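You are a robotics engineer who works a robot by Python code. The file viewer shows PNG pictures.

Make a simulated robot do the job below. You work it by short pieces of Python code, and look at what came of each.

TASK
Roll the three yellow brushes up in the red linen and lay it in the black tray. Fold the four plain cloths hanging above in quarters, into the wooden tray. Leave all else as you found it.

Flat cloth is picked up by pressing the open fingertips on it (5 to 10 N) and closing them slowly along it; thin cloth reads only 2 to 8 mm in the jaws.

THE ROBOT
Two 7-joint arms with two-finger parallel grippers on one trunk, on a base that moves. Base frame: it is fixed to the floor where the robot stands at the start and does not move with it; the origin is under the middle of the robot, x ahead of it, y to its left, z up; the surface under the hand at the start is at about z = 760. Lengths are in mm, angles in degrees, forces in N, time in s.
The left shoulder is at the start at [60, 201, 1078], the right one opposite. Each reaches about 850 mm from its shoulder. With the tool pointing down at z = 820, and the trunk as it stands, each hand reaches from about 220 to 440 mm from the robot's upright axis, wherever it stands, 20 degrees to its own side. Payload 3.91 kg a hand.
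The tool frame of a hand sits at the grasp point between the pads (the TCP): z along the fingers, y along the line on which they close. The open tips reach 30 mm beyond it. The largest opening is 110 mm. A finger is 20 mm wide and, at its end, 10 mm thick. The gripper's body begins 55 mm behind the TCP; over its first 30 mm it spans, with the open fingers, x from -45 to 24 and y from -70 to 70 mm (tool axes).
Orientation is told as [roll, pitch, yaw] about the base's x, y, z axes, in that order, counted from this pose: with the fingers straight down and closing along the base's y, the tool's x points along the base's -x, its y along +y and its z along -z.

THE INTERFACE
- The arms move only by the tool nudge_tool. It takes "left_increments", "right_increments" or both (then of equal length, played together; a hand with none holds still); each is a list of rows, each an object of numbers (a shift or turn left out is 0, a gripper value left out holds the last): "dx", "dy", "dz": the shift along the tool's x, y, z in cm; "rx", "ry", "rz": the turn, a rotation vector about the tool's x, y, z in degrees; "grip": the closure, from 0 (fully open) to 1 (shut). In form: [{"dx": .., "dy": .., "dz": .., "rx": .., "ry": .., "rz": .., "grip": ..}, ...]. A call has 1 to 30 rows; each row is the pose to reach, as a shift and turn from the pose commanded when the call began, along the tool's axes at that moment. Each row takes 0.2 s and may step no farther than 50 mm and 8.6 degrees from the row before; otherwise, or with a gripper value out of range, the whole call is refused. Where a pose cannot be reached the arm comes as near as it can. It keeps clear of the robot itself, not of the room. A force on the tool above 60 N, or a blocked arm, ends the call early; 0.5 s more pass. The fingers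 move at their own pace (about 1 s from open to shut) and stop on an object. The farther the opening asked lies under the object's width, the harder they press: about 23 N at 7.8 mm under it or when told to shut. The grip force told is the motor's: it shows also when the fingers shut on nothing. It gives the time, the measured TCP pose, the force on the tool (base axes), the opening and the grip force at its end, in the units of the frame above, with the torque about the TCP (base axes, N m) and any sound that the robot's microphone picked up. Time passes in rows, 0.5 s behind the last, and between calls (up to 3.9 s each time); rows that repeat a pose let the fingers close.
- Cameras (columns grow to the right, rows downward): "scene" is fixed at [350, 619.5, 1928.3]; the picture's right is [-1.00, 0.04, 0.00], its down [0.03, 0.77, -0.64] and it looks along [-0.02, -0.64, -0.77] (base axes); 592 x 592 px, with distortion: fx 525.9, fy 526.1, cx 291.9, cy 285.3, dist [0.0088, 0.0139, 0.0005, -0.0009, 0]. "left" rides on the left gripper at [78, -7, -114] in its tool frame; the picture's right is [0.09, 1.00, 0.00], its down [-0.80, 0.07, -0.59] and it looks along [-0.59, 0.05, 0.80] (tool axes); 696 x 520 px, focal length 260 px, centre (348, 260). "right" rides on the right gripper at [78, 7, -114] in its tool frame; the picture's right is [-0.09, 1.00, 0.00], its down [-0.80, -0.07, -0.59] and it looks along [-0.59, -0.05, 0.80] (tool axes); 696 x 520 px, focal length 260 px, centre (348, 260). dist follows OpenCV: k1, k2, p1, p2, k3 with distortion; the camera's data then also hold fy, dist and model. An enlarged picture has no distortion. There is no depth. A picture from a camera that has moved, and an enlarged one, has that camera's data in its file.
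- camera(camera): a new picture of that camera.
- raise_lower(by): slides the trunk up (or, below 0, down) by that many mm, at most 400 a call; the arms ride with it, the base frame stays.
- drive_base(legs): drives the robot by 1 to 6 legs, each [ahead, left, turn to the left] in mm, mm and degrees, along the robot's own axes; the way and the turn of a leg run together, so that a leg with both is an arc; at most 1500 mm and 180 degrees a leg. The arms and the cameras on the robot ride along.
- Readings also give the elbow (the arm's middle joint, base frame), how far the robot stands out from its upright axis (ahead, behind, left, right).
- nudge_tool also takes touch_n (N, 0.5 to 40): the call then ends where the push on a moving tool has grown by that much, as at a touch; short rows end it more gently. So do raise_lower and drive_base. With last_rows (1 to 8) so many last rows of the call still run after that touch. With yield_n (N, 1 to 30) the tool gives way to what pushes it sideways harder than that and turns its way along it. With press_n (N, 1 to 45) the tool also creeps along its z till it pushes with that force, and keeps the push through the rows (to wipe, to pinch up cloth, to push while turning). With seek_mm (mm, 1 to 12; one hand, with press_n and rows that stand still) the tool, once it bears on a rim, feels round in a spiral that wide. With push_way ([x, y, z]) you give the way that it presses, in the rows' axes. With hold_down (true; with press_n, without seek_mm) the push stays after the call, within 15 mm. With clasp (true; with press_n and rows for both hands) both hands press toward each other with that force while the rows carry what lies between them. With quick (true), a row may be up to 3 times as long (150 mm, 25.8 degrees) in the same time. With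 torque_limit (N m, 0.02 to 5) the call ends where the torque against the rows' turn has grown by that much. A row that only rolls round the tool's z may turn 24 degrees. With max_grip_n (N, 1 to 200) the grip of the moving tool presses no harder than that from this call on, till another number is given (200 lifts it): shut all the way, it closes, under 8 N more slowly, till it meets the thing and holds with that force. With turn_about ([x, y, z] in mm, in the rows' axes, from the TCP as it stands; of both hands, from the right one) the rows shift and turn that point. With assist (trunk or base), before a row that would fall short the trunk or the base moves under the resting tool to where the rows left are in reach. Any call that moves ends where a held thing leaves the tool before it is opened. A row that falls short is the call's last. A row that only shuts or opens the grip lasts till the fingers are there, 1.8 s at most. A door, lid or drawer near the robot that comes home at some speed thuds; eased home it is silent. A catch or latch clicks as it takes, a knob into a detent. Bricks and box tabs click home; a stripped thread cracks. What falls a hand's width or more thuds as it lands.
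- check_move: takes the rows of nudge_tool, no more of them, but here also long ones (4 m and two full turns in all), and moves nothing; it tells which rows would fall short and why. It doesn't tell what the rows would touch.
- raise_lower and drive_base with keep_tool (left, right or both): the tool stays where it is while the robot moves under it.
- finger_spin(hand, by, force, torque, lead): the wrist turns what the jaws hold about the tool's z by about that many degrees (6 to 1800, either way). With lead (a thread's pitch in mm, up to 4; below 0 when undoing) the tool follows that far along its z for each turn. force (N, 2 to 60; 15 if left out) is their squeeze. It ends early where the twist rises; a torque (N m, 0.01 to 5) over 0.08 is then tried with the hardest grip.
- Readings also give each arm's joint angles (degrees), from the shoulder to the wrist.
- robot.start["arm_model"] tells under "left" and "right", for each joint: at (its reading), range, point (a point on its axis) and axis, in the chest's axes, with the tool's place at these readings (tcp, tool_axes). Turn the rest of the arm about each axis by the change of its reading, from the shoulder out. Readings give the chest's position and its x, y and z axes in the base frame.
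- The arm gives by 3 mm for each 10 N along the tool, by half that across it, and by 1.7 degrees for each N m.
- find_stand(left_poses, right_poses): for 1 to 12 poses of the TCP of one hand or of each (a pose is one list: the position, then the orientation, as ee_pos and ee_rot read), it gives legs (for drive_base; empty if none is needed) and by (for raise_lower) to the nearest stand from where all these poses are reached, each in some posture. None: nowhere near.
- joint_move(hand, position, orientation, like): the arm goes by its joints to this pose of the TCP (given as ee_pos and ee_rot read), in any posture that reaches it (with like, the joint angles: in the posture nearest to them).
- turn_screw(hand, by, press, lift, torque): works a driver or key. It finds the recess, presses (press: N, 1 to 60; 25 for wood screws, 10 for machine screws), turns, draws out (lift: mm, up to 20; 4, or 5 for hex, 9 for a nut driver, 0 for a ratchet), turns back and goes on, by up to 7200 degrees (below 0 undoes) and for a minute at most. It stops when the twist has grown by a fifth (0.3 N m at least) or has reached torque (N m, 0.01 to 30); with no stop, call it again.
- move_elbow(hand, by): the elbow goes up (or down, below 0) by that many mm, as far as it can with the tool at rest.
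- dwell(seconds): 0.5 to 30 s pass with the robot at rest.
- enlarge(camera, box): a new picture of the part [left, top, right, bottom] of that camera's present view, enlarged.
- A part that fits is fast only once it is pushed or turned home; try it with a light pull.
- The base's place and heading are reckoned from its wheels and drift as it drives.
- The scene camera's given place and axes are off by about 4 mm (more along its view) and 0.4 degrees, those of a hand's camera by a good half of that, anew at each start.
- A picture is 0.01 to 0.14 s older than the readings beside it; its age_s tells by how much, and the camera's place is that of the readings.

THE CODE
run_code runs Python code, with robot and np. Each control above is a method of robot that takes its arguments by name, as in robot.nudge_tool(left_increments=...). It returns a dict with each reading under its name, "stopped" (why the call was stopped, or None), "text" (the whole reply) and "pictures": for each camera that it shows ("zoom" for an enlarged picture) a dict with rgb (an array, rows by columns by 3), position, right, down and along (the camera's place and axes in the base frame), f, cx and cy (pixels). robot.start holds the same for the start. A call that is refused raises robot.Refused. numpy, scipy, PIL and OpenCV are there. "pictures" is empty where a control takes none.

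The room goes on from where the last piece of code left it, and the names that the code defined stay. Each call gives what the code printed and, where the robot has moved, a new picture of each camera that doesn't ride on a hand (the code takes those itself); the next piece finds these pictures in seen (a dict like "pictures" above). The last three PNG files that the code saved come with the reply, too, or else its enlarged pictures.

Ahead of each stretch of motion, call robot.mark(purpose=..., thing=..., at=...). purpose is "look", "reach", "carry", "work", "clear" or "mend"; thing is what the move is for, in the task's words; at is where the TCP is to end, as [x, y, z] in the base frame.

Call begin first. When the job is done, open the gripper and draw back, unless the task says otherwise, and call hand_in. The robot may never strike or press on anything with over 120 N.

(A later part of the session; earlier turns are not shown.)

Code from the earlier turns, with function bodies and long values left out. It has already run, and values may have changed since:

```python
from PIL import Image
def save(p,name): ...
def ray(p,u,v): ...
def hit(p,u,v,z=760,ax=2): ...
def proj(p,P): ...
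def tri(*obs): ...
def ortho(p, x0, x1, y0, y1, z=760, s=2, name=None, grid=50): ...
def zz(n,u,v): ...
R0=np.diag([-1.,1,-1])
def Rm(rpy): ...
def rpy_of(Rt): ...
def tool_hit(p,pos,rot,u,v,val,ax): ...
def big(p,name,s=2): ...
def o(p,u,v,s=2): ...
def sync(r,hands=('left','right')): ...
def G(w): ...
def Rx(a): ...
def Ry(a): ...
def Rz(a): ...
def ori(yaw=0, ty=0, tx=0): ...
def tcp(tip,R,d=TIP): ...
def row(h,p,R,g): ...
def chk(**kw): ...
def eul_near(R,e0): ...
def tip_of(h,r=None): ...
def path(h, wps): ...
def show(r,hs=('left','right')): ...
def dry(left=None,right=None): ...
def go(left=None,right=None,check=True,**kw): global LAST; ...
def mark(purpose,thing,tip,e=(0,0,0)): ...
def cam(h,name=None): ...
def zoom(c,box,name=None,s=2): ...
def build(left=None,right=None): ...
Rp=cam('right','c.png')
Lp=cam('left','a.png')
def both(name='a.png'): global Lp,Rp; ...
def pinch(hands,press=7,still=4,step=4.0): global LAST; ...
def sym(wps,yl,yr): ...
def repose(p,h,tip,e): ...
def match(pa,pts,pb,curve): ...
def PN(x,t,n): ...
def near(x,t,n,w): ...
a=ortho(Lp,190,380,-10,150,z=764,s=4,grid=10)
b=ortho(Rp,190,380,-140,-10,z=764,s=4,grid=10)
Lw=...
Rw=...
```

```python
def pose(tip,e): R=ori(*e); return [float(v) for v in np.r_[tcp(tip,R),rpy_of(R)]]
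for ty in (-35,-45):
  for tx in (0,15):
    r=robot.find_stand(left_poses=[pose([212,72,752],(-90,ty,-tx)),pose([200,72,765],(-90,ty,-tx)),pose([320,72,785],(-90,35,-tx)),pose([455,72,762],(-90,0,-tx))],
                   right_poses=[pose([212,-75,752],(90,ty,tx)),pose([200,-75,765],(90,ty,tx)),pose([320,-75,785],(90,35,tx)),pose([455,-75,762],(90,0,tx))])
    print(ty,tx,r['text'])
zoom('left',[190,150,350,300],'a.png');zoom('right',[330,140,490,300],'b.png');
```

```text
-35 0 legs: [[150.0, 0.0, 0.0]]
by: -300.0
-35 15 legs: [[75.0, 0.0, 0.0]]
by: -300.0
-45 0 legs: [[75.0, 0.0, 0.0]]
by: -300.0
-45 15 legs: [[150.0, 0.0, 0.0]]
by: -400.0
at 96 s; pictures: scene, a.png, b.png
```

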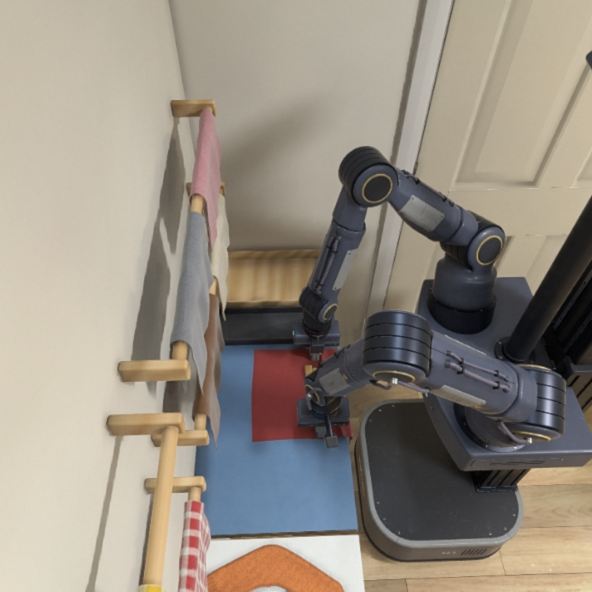

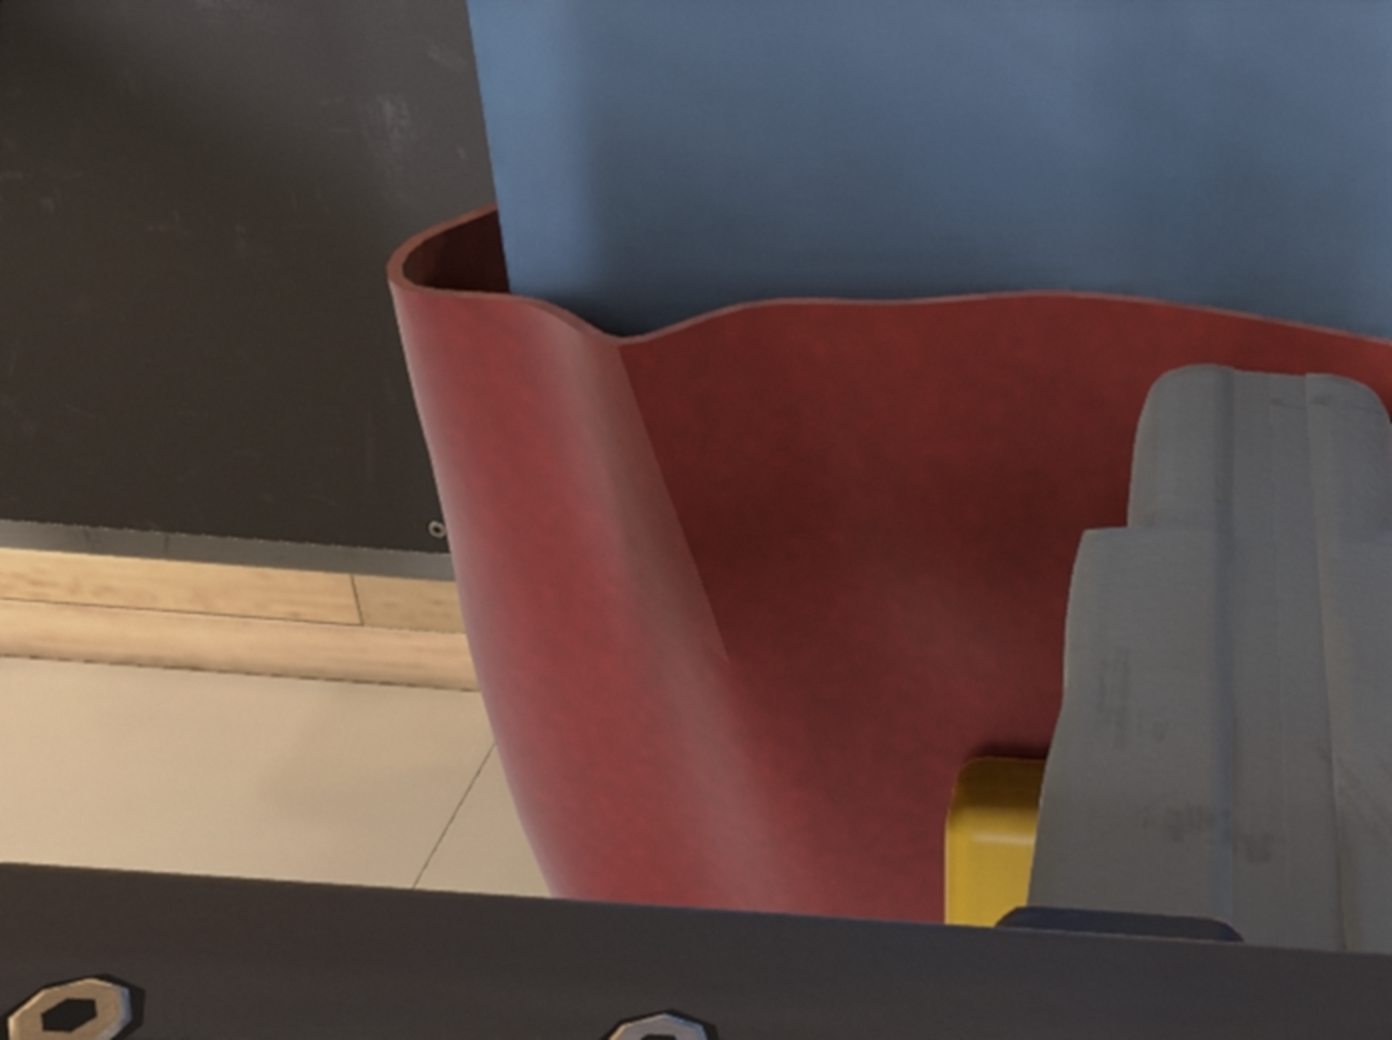

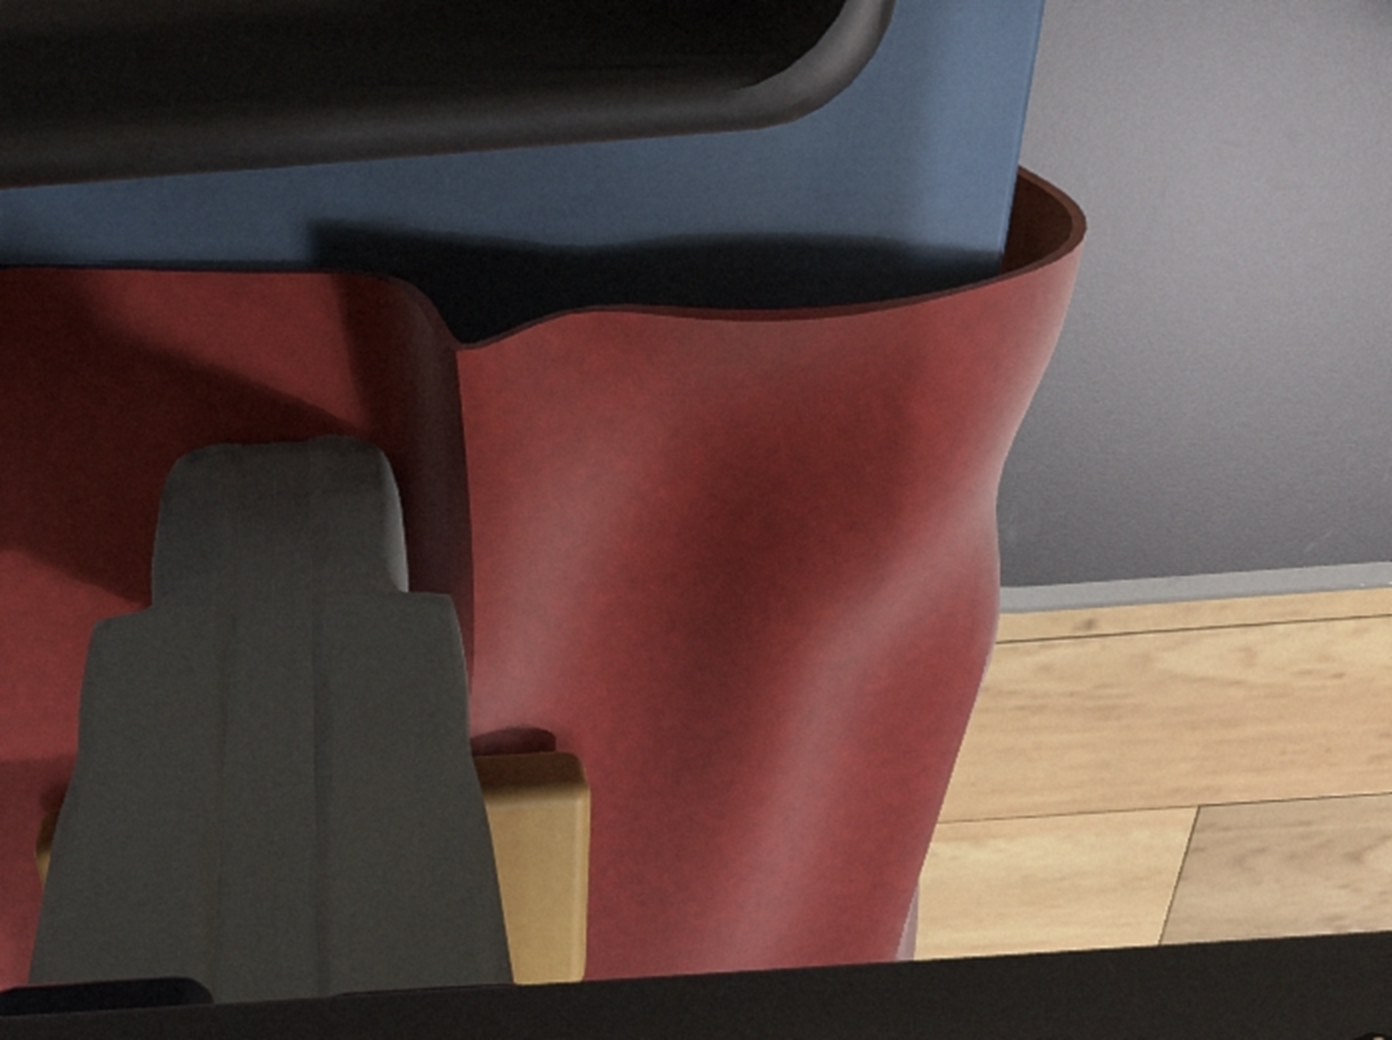

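```python
def ck(L=None,R=None):
    a={}
    for h,v in (('left',L),('right',R)):
        if v: a[h+'_increments']=[row(h,tcp(p,ori(*e)),ori(*e),0) for p,e in v]
    return robot.check_move(**a)['text']
for ty in (-20,-30,-40):
  for tx in (0,15,30):
    Lq_=[([300,100,800],(-90,0,0)),([230,75,800],(-90,ty/2,-tx)),([200,72,765],(-90,ty,-tx)),([212,72,750],(-90,ty,-tx))]
    Rq_=[([p[0],-p[1]-3,p[2]],(90,e[1],-e[2])) for p,e in Lq_]
    print(ty,tx,ck(Lq_,Rq_)[:330])
```

```text
-20 0 every row is in reach
-20 15 every row is in reach
-20 30 every row is in reach
-30 0 every row is in reach
-30 15 every row is in reach
-30 30 every row is in reach
-40 0 right hand would fall short: row 3, 4 (row 3: the arm would meet the other arm; short by 6.0 mm and 2.0 degrees; the last pose is in reach with the trunk moved by -50.0 mm; with assist the robot looks for a place from which the rows are in reach)
-40 15 every row is in reach
-40 30 left hand would fall short: row 3, 4 (row 3: the arm would meet the robot's body; short by 10.0 mm and 4.0 degrees; the last pose is in reach with the trunk moved by -50.0 mm; with assist the robot looks for a place from which the rows are in reach)
right hand would fall short: row 3, 4 (row 3: the arm would meet the robot's bod
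at 96 s; pictures: scene
```

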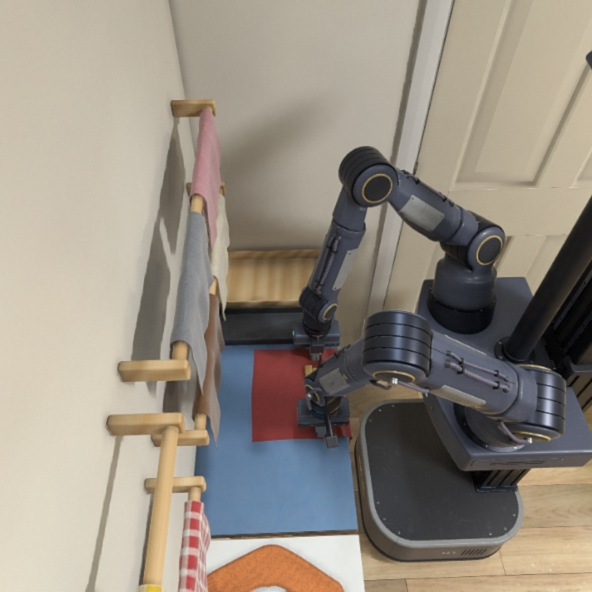

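```python
mark('mend','red linen',[296,106,760.3],(-90,0,0))
r=go(left=[(5,[297,107,760.3],None,0)],right=[(5,[297,-100,759.5],None,0)])
both(); a=ortho(Lp,160,340,20,150,z=762,s=4,grid=10);b=ortho(Rp,160,340,-150,-20,z=762,s=4,grid=10);Image.fromarray(np.hstack([a,b])).save('b.png')
zs=zoom('scene',[280,330,380,450],'c.png')
```

```text
left: tip [296.9 106.7 761.6] eul [-89.9   0.2   0.2] F [-1.6 -0.1  5.5] w 0.0 gf 17.3 elb [ 192.  220. 1269.] q [-10  57  -1 104 -42  30 -42]
right: tip [296.2 -99.3 761.6] eul [90.3  0.3 -0.3] F [-1.8 -0.7  5.7] w 0.0 gf 16.6 elb [ 186. -182. 1277.] q [-18  58  -9 103 -27  27 -53]
t 97.7 stopped: None chest z 1078.6
  >> ["left joints allow a turn about the tool's z of: [150.0, -300.0]", "right joints allow a turn about the tool's z of: [300.0, -150.0]"]
at 98 s; pictures: scene, a.png, b.png, c.png
```

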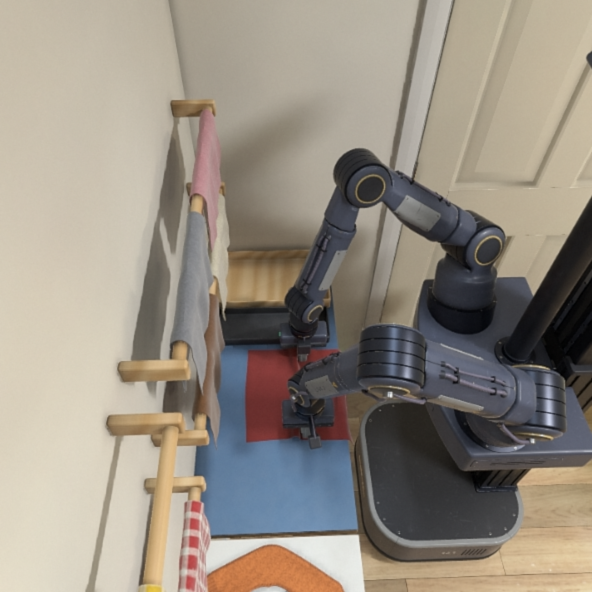

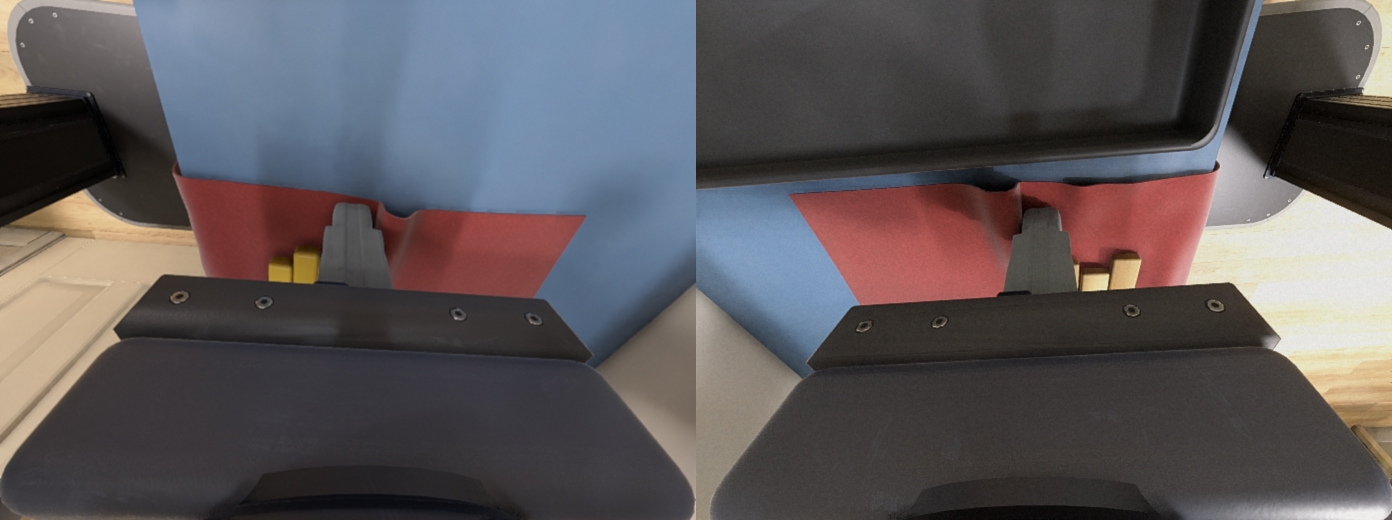

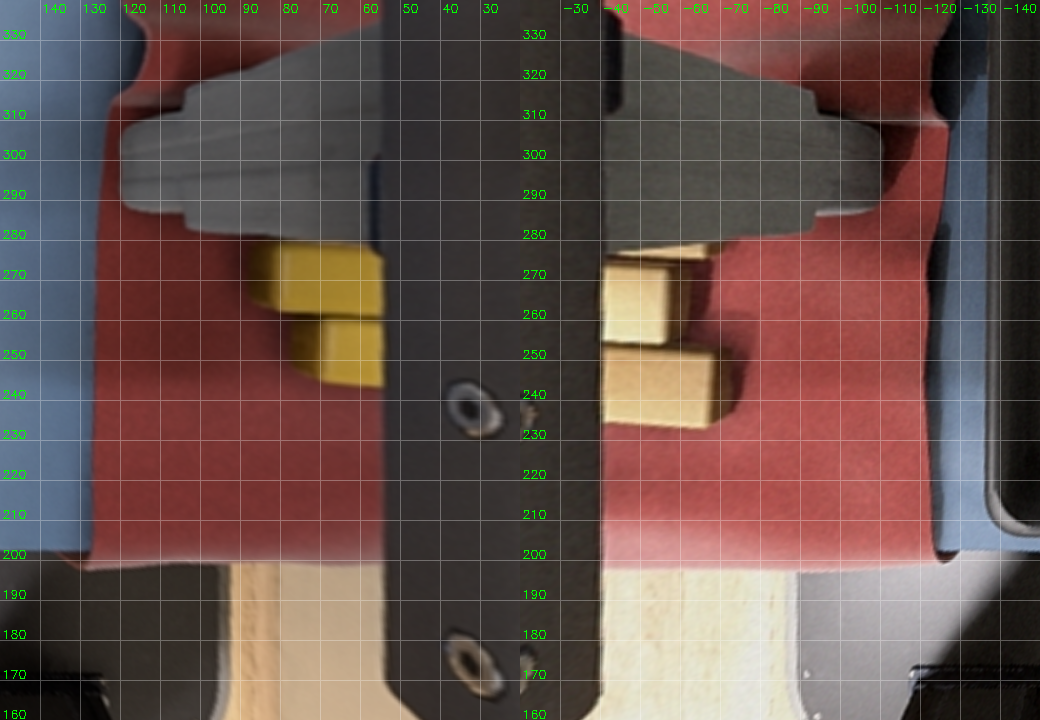

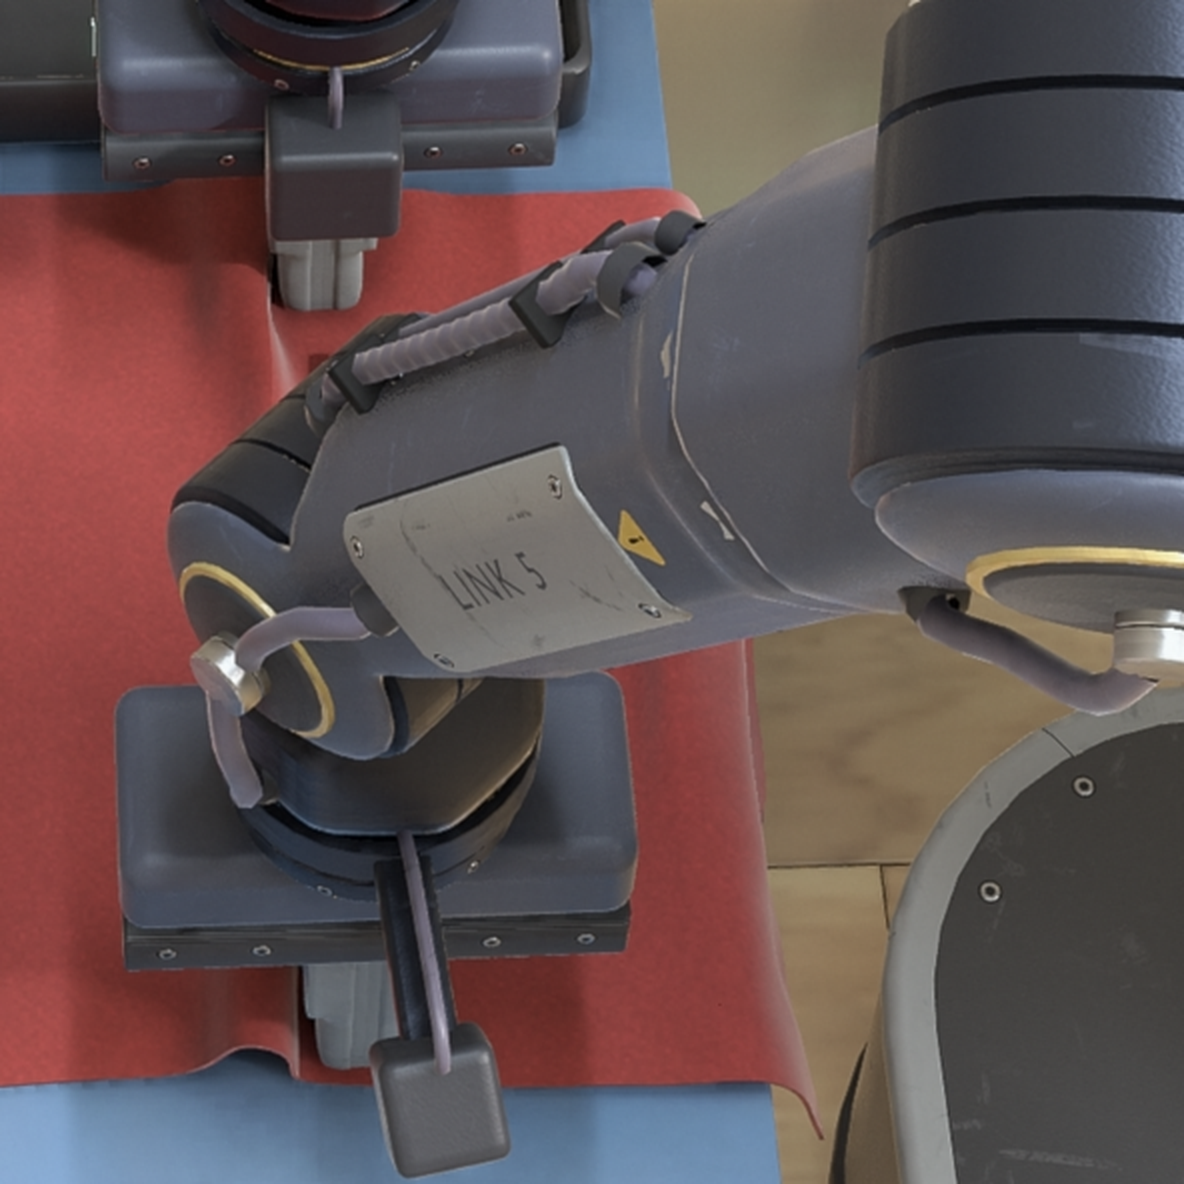

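```python
mark('mend','red linen',[412,70,760.3],(-90,0,0))
Lw=[(2,[299,106,787],None,0),(4,[384,70,785],(-90,0,-8),0),(2,[388,68,762.5],None,0),(1,[389,68,761.3],None,0),(4,[412,68,761.3],None,0)]
Rw=[(2,[299,-100,787],None,0),(4,[384,-66,785],(90,0,8),0),(2,[388,-64,762],None,0),(1,[389,-64,760.6],None,0),(4,[415,-64,760.6],None,0)]
r=go(left=Lw,right=Rw)
both(); zs=zoom('scene',[270,330,380,450],'c.png');ortho(zs,160,400,-150,150,z=762,s=4,grid=10,name='b.png');
```

```text
left: tip [412.   67.8 762.6] eul [-90.    0.5  -7.8] F [-1.3  0.   4.9] w 0.0 gf 16.6 elb [ 225.  241. 1203.] q [ -1  67  11  75 -33  45 -59]
right: tip [415.2 -63.  762.7] eul [90.1  0.3  7.5] F [-2.2 -0.2  7.2] w 0.0 gf 16.7 elb [ 223. -210. 1214.] q [ -7  68   2  74 -22  43 -66]
t 100.9 stopped: None chest z 1078.6
  >> ["left joints allow a turn about the tool's z of: [130.0, -280.0]", "right joints allow a turn about the tool's z of: [290.0, -130.0]"]
at 101 s; pictures: scene, a.png, c.png, b.png
```

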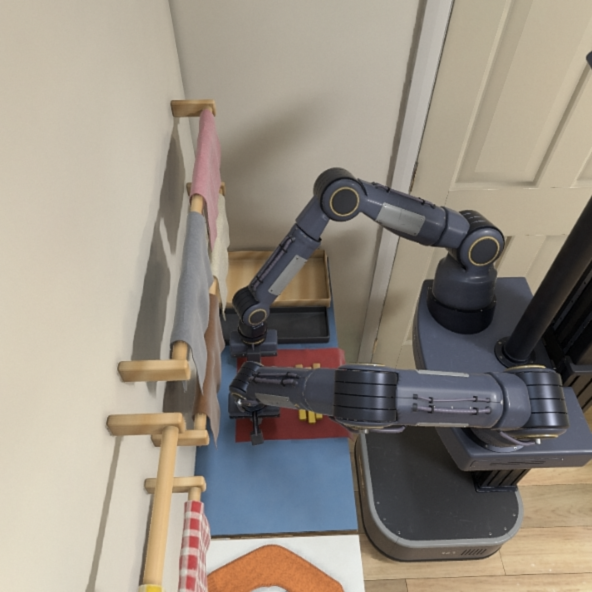

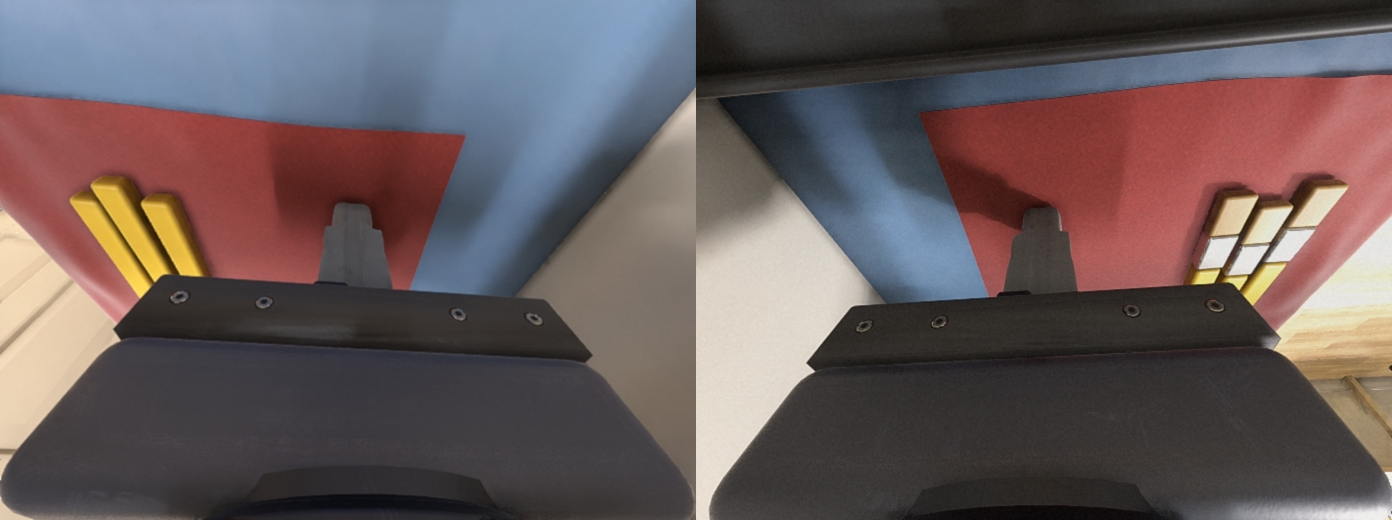

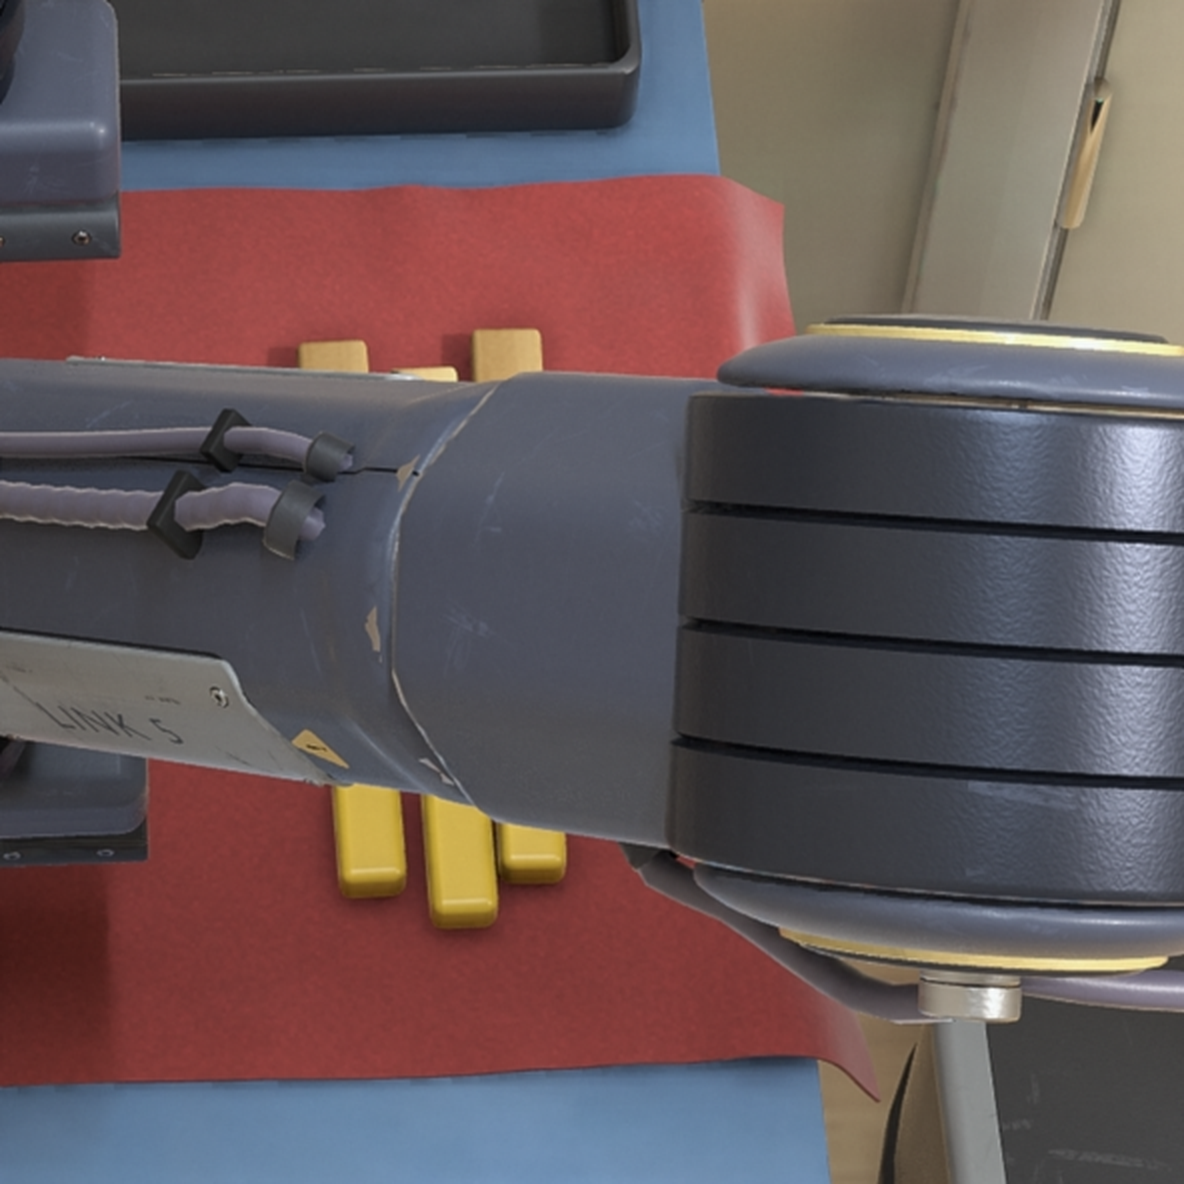

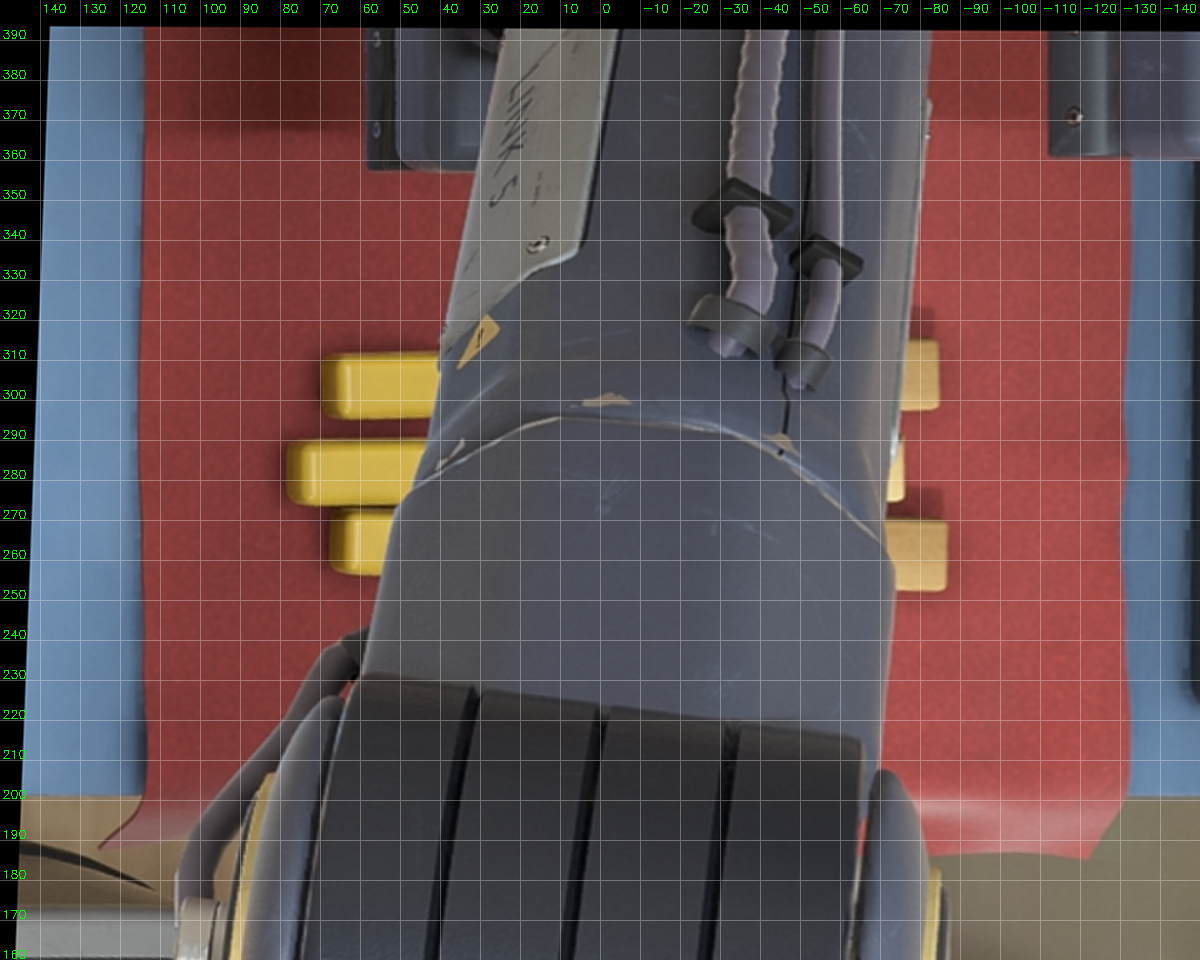

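```python
def e2(yaw,ty,tx,guess=None):
    return tuple(eul_near(Ry(ty)@Rx(tx)@Rz(yaw)@R0,np.array([yaw,ty,tx],float)))
TY=-38
EL=e2(-90,TY,-14);ER=e2(90,TY,14); uu=np.array([np.cos(np.radians(-TY)),0,np.sin(np.radians(-TY))])
def nearp(x,y,z,w): return np.array([x,y,z])+uu*w/2
r=go(left=[(3,[423,68,761.3],None,0)],right=[(3,[424,-64,760.6],None,0)])
mark('reach','red linen',nearp(176,62,752,48),EL)
r=go(left=[(2,[421,68,790],None,10),(7,[240,64,805],e2(-90,-26,-14),48),(4,nearp(174,62,756,48),EL,48)],
     right=[(2,[422,-65,790],None,10),(7,[240,-72,805],e2(90,-26,14),48),(4,nearp(174,-74,756,48),ER,48)])
both(); zl=zoom('left',[250,60,450,300],'b.png');zr=zoom('right',[250,60,450,300],'c.png');
```

```text
left: tip [422.6  67.6 762.6] eul [-90.    0.5  -7.7] F [-1.6  0.   5.2] w 0.0 gf 17.0 elb [ 228.  239. 1196.] q [ -1  69  12  72 -33  46 -60]
right: tip [424.1 -63.3 762.7] eul [90.1  0.3  7.5] F [-2.3 -0.1  7.6] w 0.0 gf 16.5 elb [ 225. -209. 1208.] q [ -7  68   2  71 -21  44 -67]
t 102.2 stopped: None chest z 1078.7
  >> ["left joints allow a turn about the tool's z of: [130.0, -280.0]", "right joints allow a turn about the tool's z of: [280.0, -120.0]"]
left: tip [206.8  62.6 786.7] eul [-98.9 -32.4 -16.7] F [ 0.1 -0.1  0.1] w 47.9 gf 0.0 elb [ 165.   94. 1276.] q [-34  64 -17 142   3 -53 -73]
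right: tip [206.3 -73.3 787.3] eul [ 99.2 -32.4  16.6] F [ 0.   0.1 -0.2] w 47.9 gf 0.0 elb [ 141.  -44. 1272.] q [-43  68 -29 143  -6 -54 -58]
t 105.8 stopped: stopped in row 13 (left hand): the arm was blocked (arm near the other arm); the commanded pose is now the measured one chest z 1077.8
  >> ["left joints allow a turn about the tool's z of: [10.0, -70.0]", "right joints allow a turn about the tool's z of: [70.0, -10.0]", 'stops so far: 1', 'stopped in row 13 (left hand): the arm was blocked (arm near the other arm); the commanded pose is now the measured one']
at 106 s; pictures: scene, a.png, b.png, c.png
```

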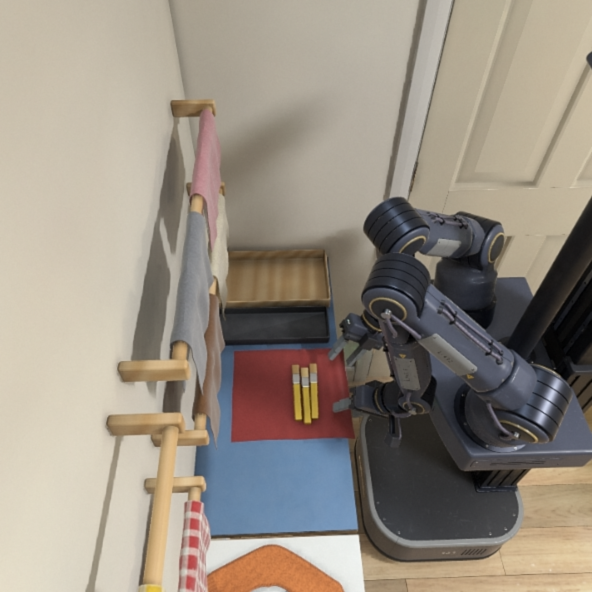

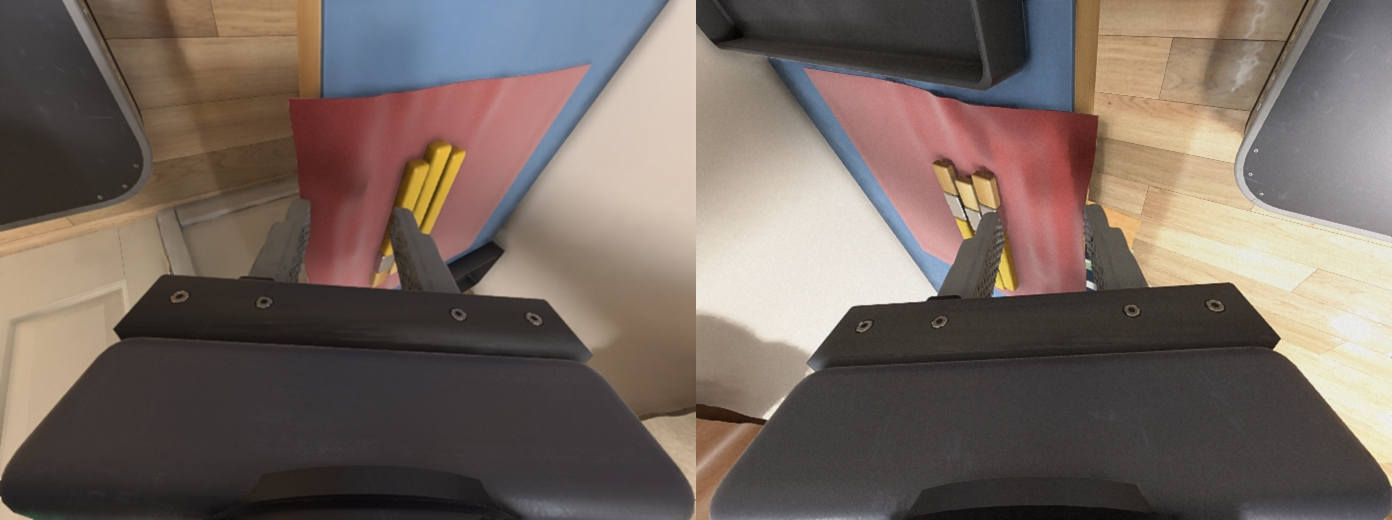

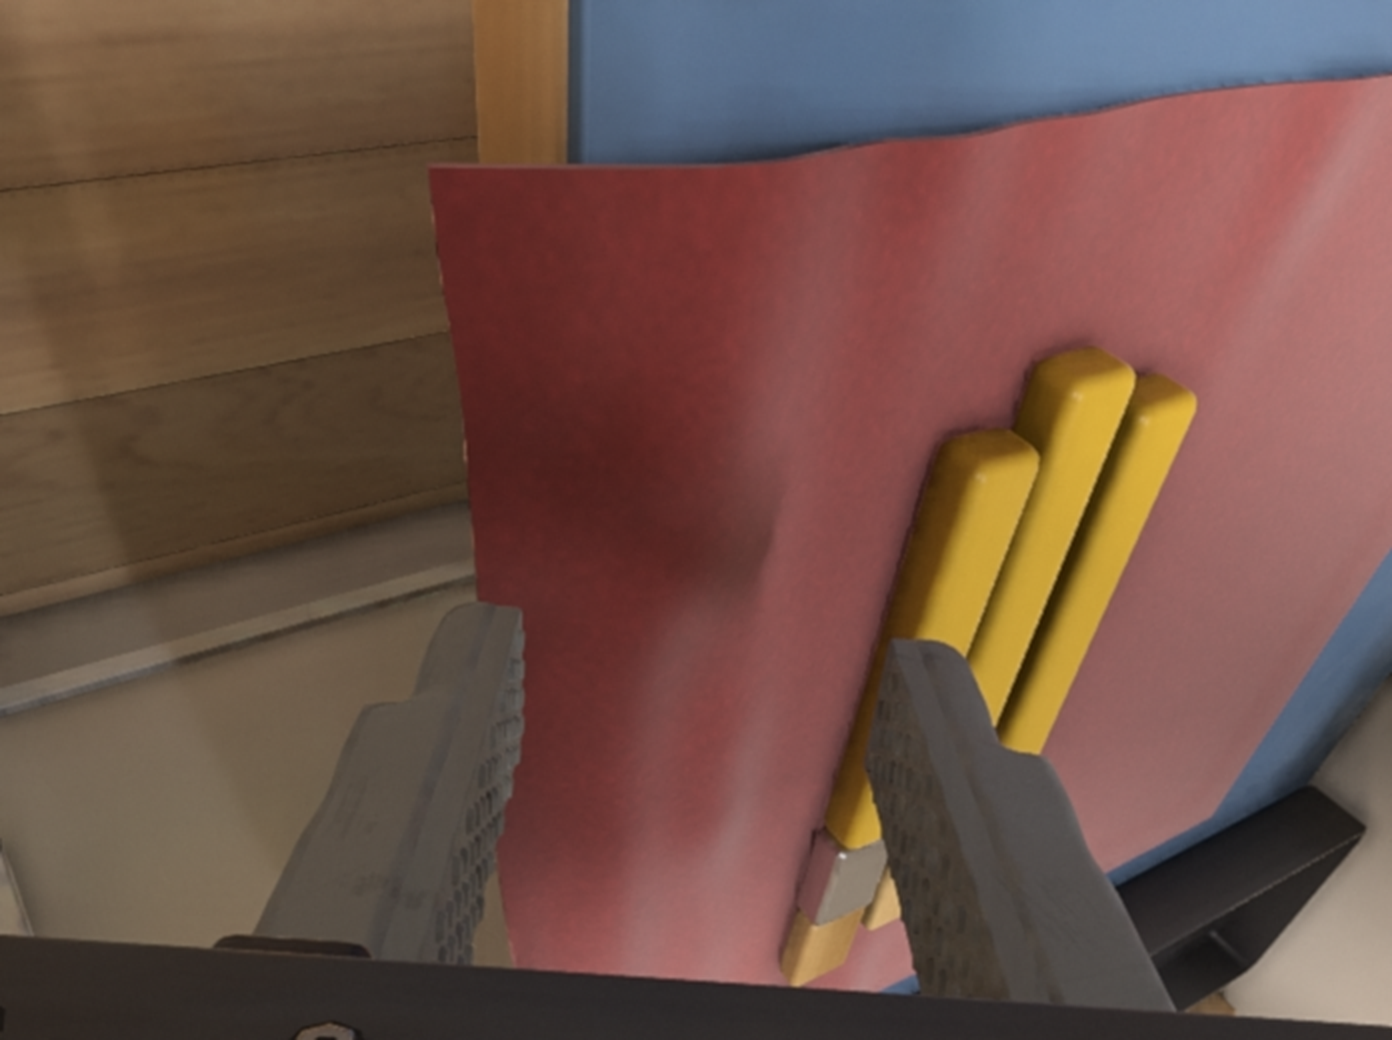

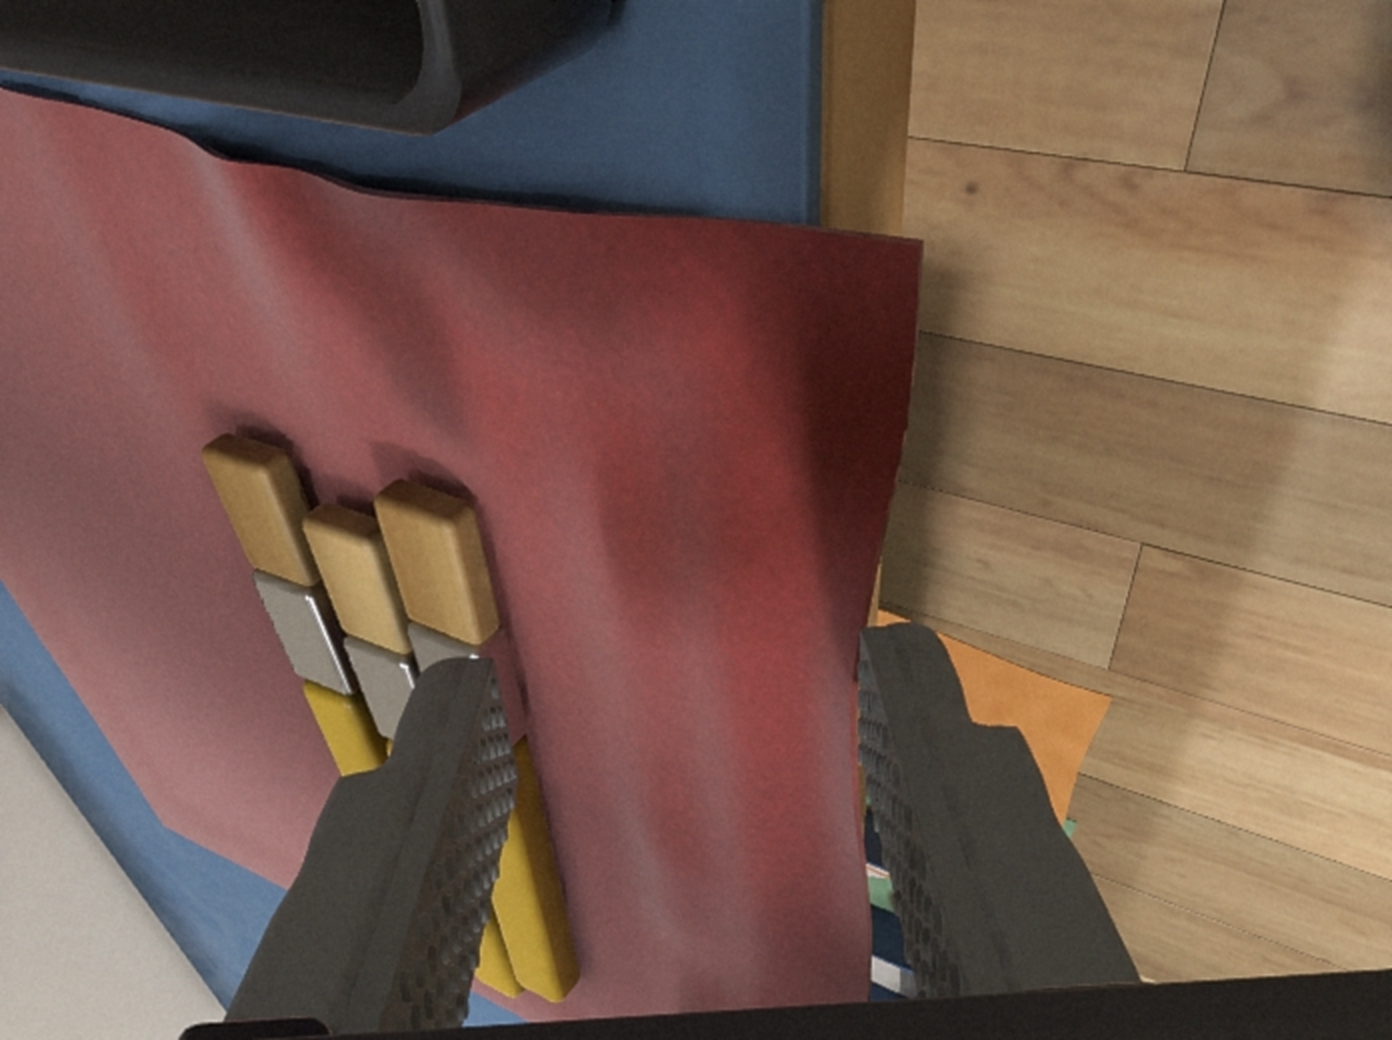

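```python
mark('mend','red linen',tip_of('left'),EL)
r=robot.drive_base(legs=[[-60,0,0]],keep_tool='both'); LAST=r; sync(r); show(r); print(r['robot x, y, heading'])
```

```text
left: tip [207.   61.9 786.6] eul [-98.9 -32.4 -16.7] F [ 0.1 -0.2  0.3] w 47.9 gf 0.1 elb [ 105.  120. 1288.] q [-30  60 -20 133  -2 -40 -73]
right: tip [206.5 -73.4 787.2] eul [ 99.2 -32.4  16.6] F [-0.1  0.5  0.2] w 47.9 gf 0.0 elb [  88.  -75. 1285.] q [-39  63 -31 134 -13 -42 -58]
t 107.9 stopped: None chest z 1077.9
  >> ['stops so far: 1']
[-206.9, -3.1, -0.3]
at 108 s; pictures: scene
```

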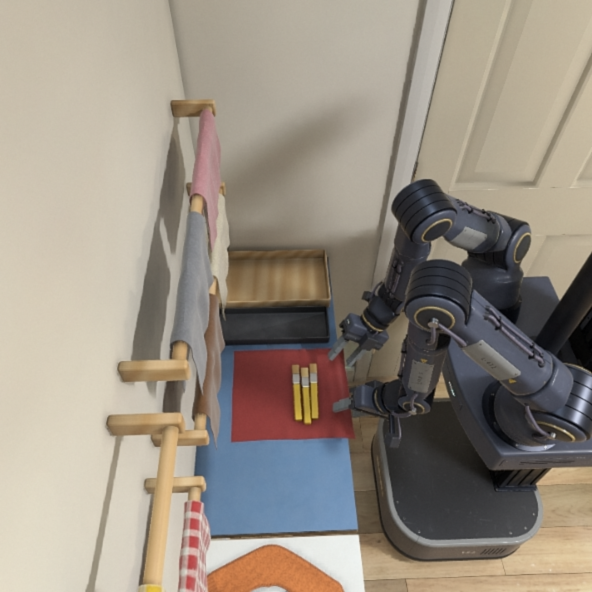

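```python
zl=zoom('left',[250,60,450,300],'b.png');zr=zoom('right',[250,60,450,300],'c.png'); zs=zoom('scene',[280,335,380,450],'a.png')
print(hit(*o(zl,572,100),z=760),hit(*o(zr,818,100),z=760))
```

```text
[201.8 129.4 760. ] [ 200.5 -141.7  760. ]
at 108 s; pictures: b.png, c.png, a.png
```

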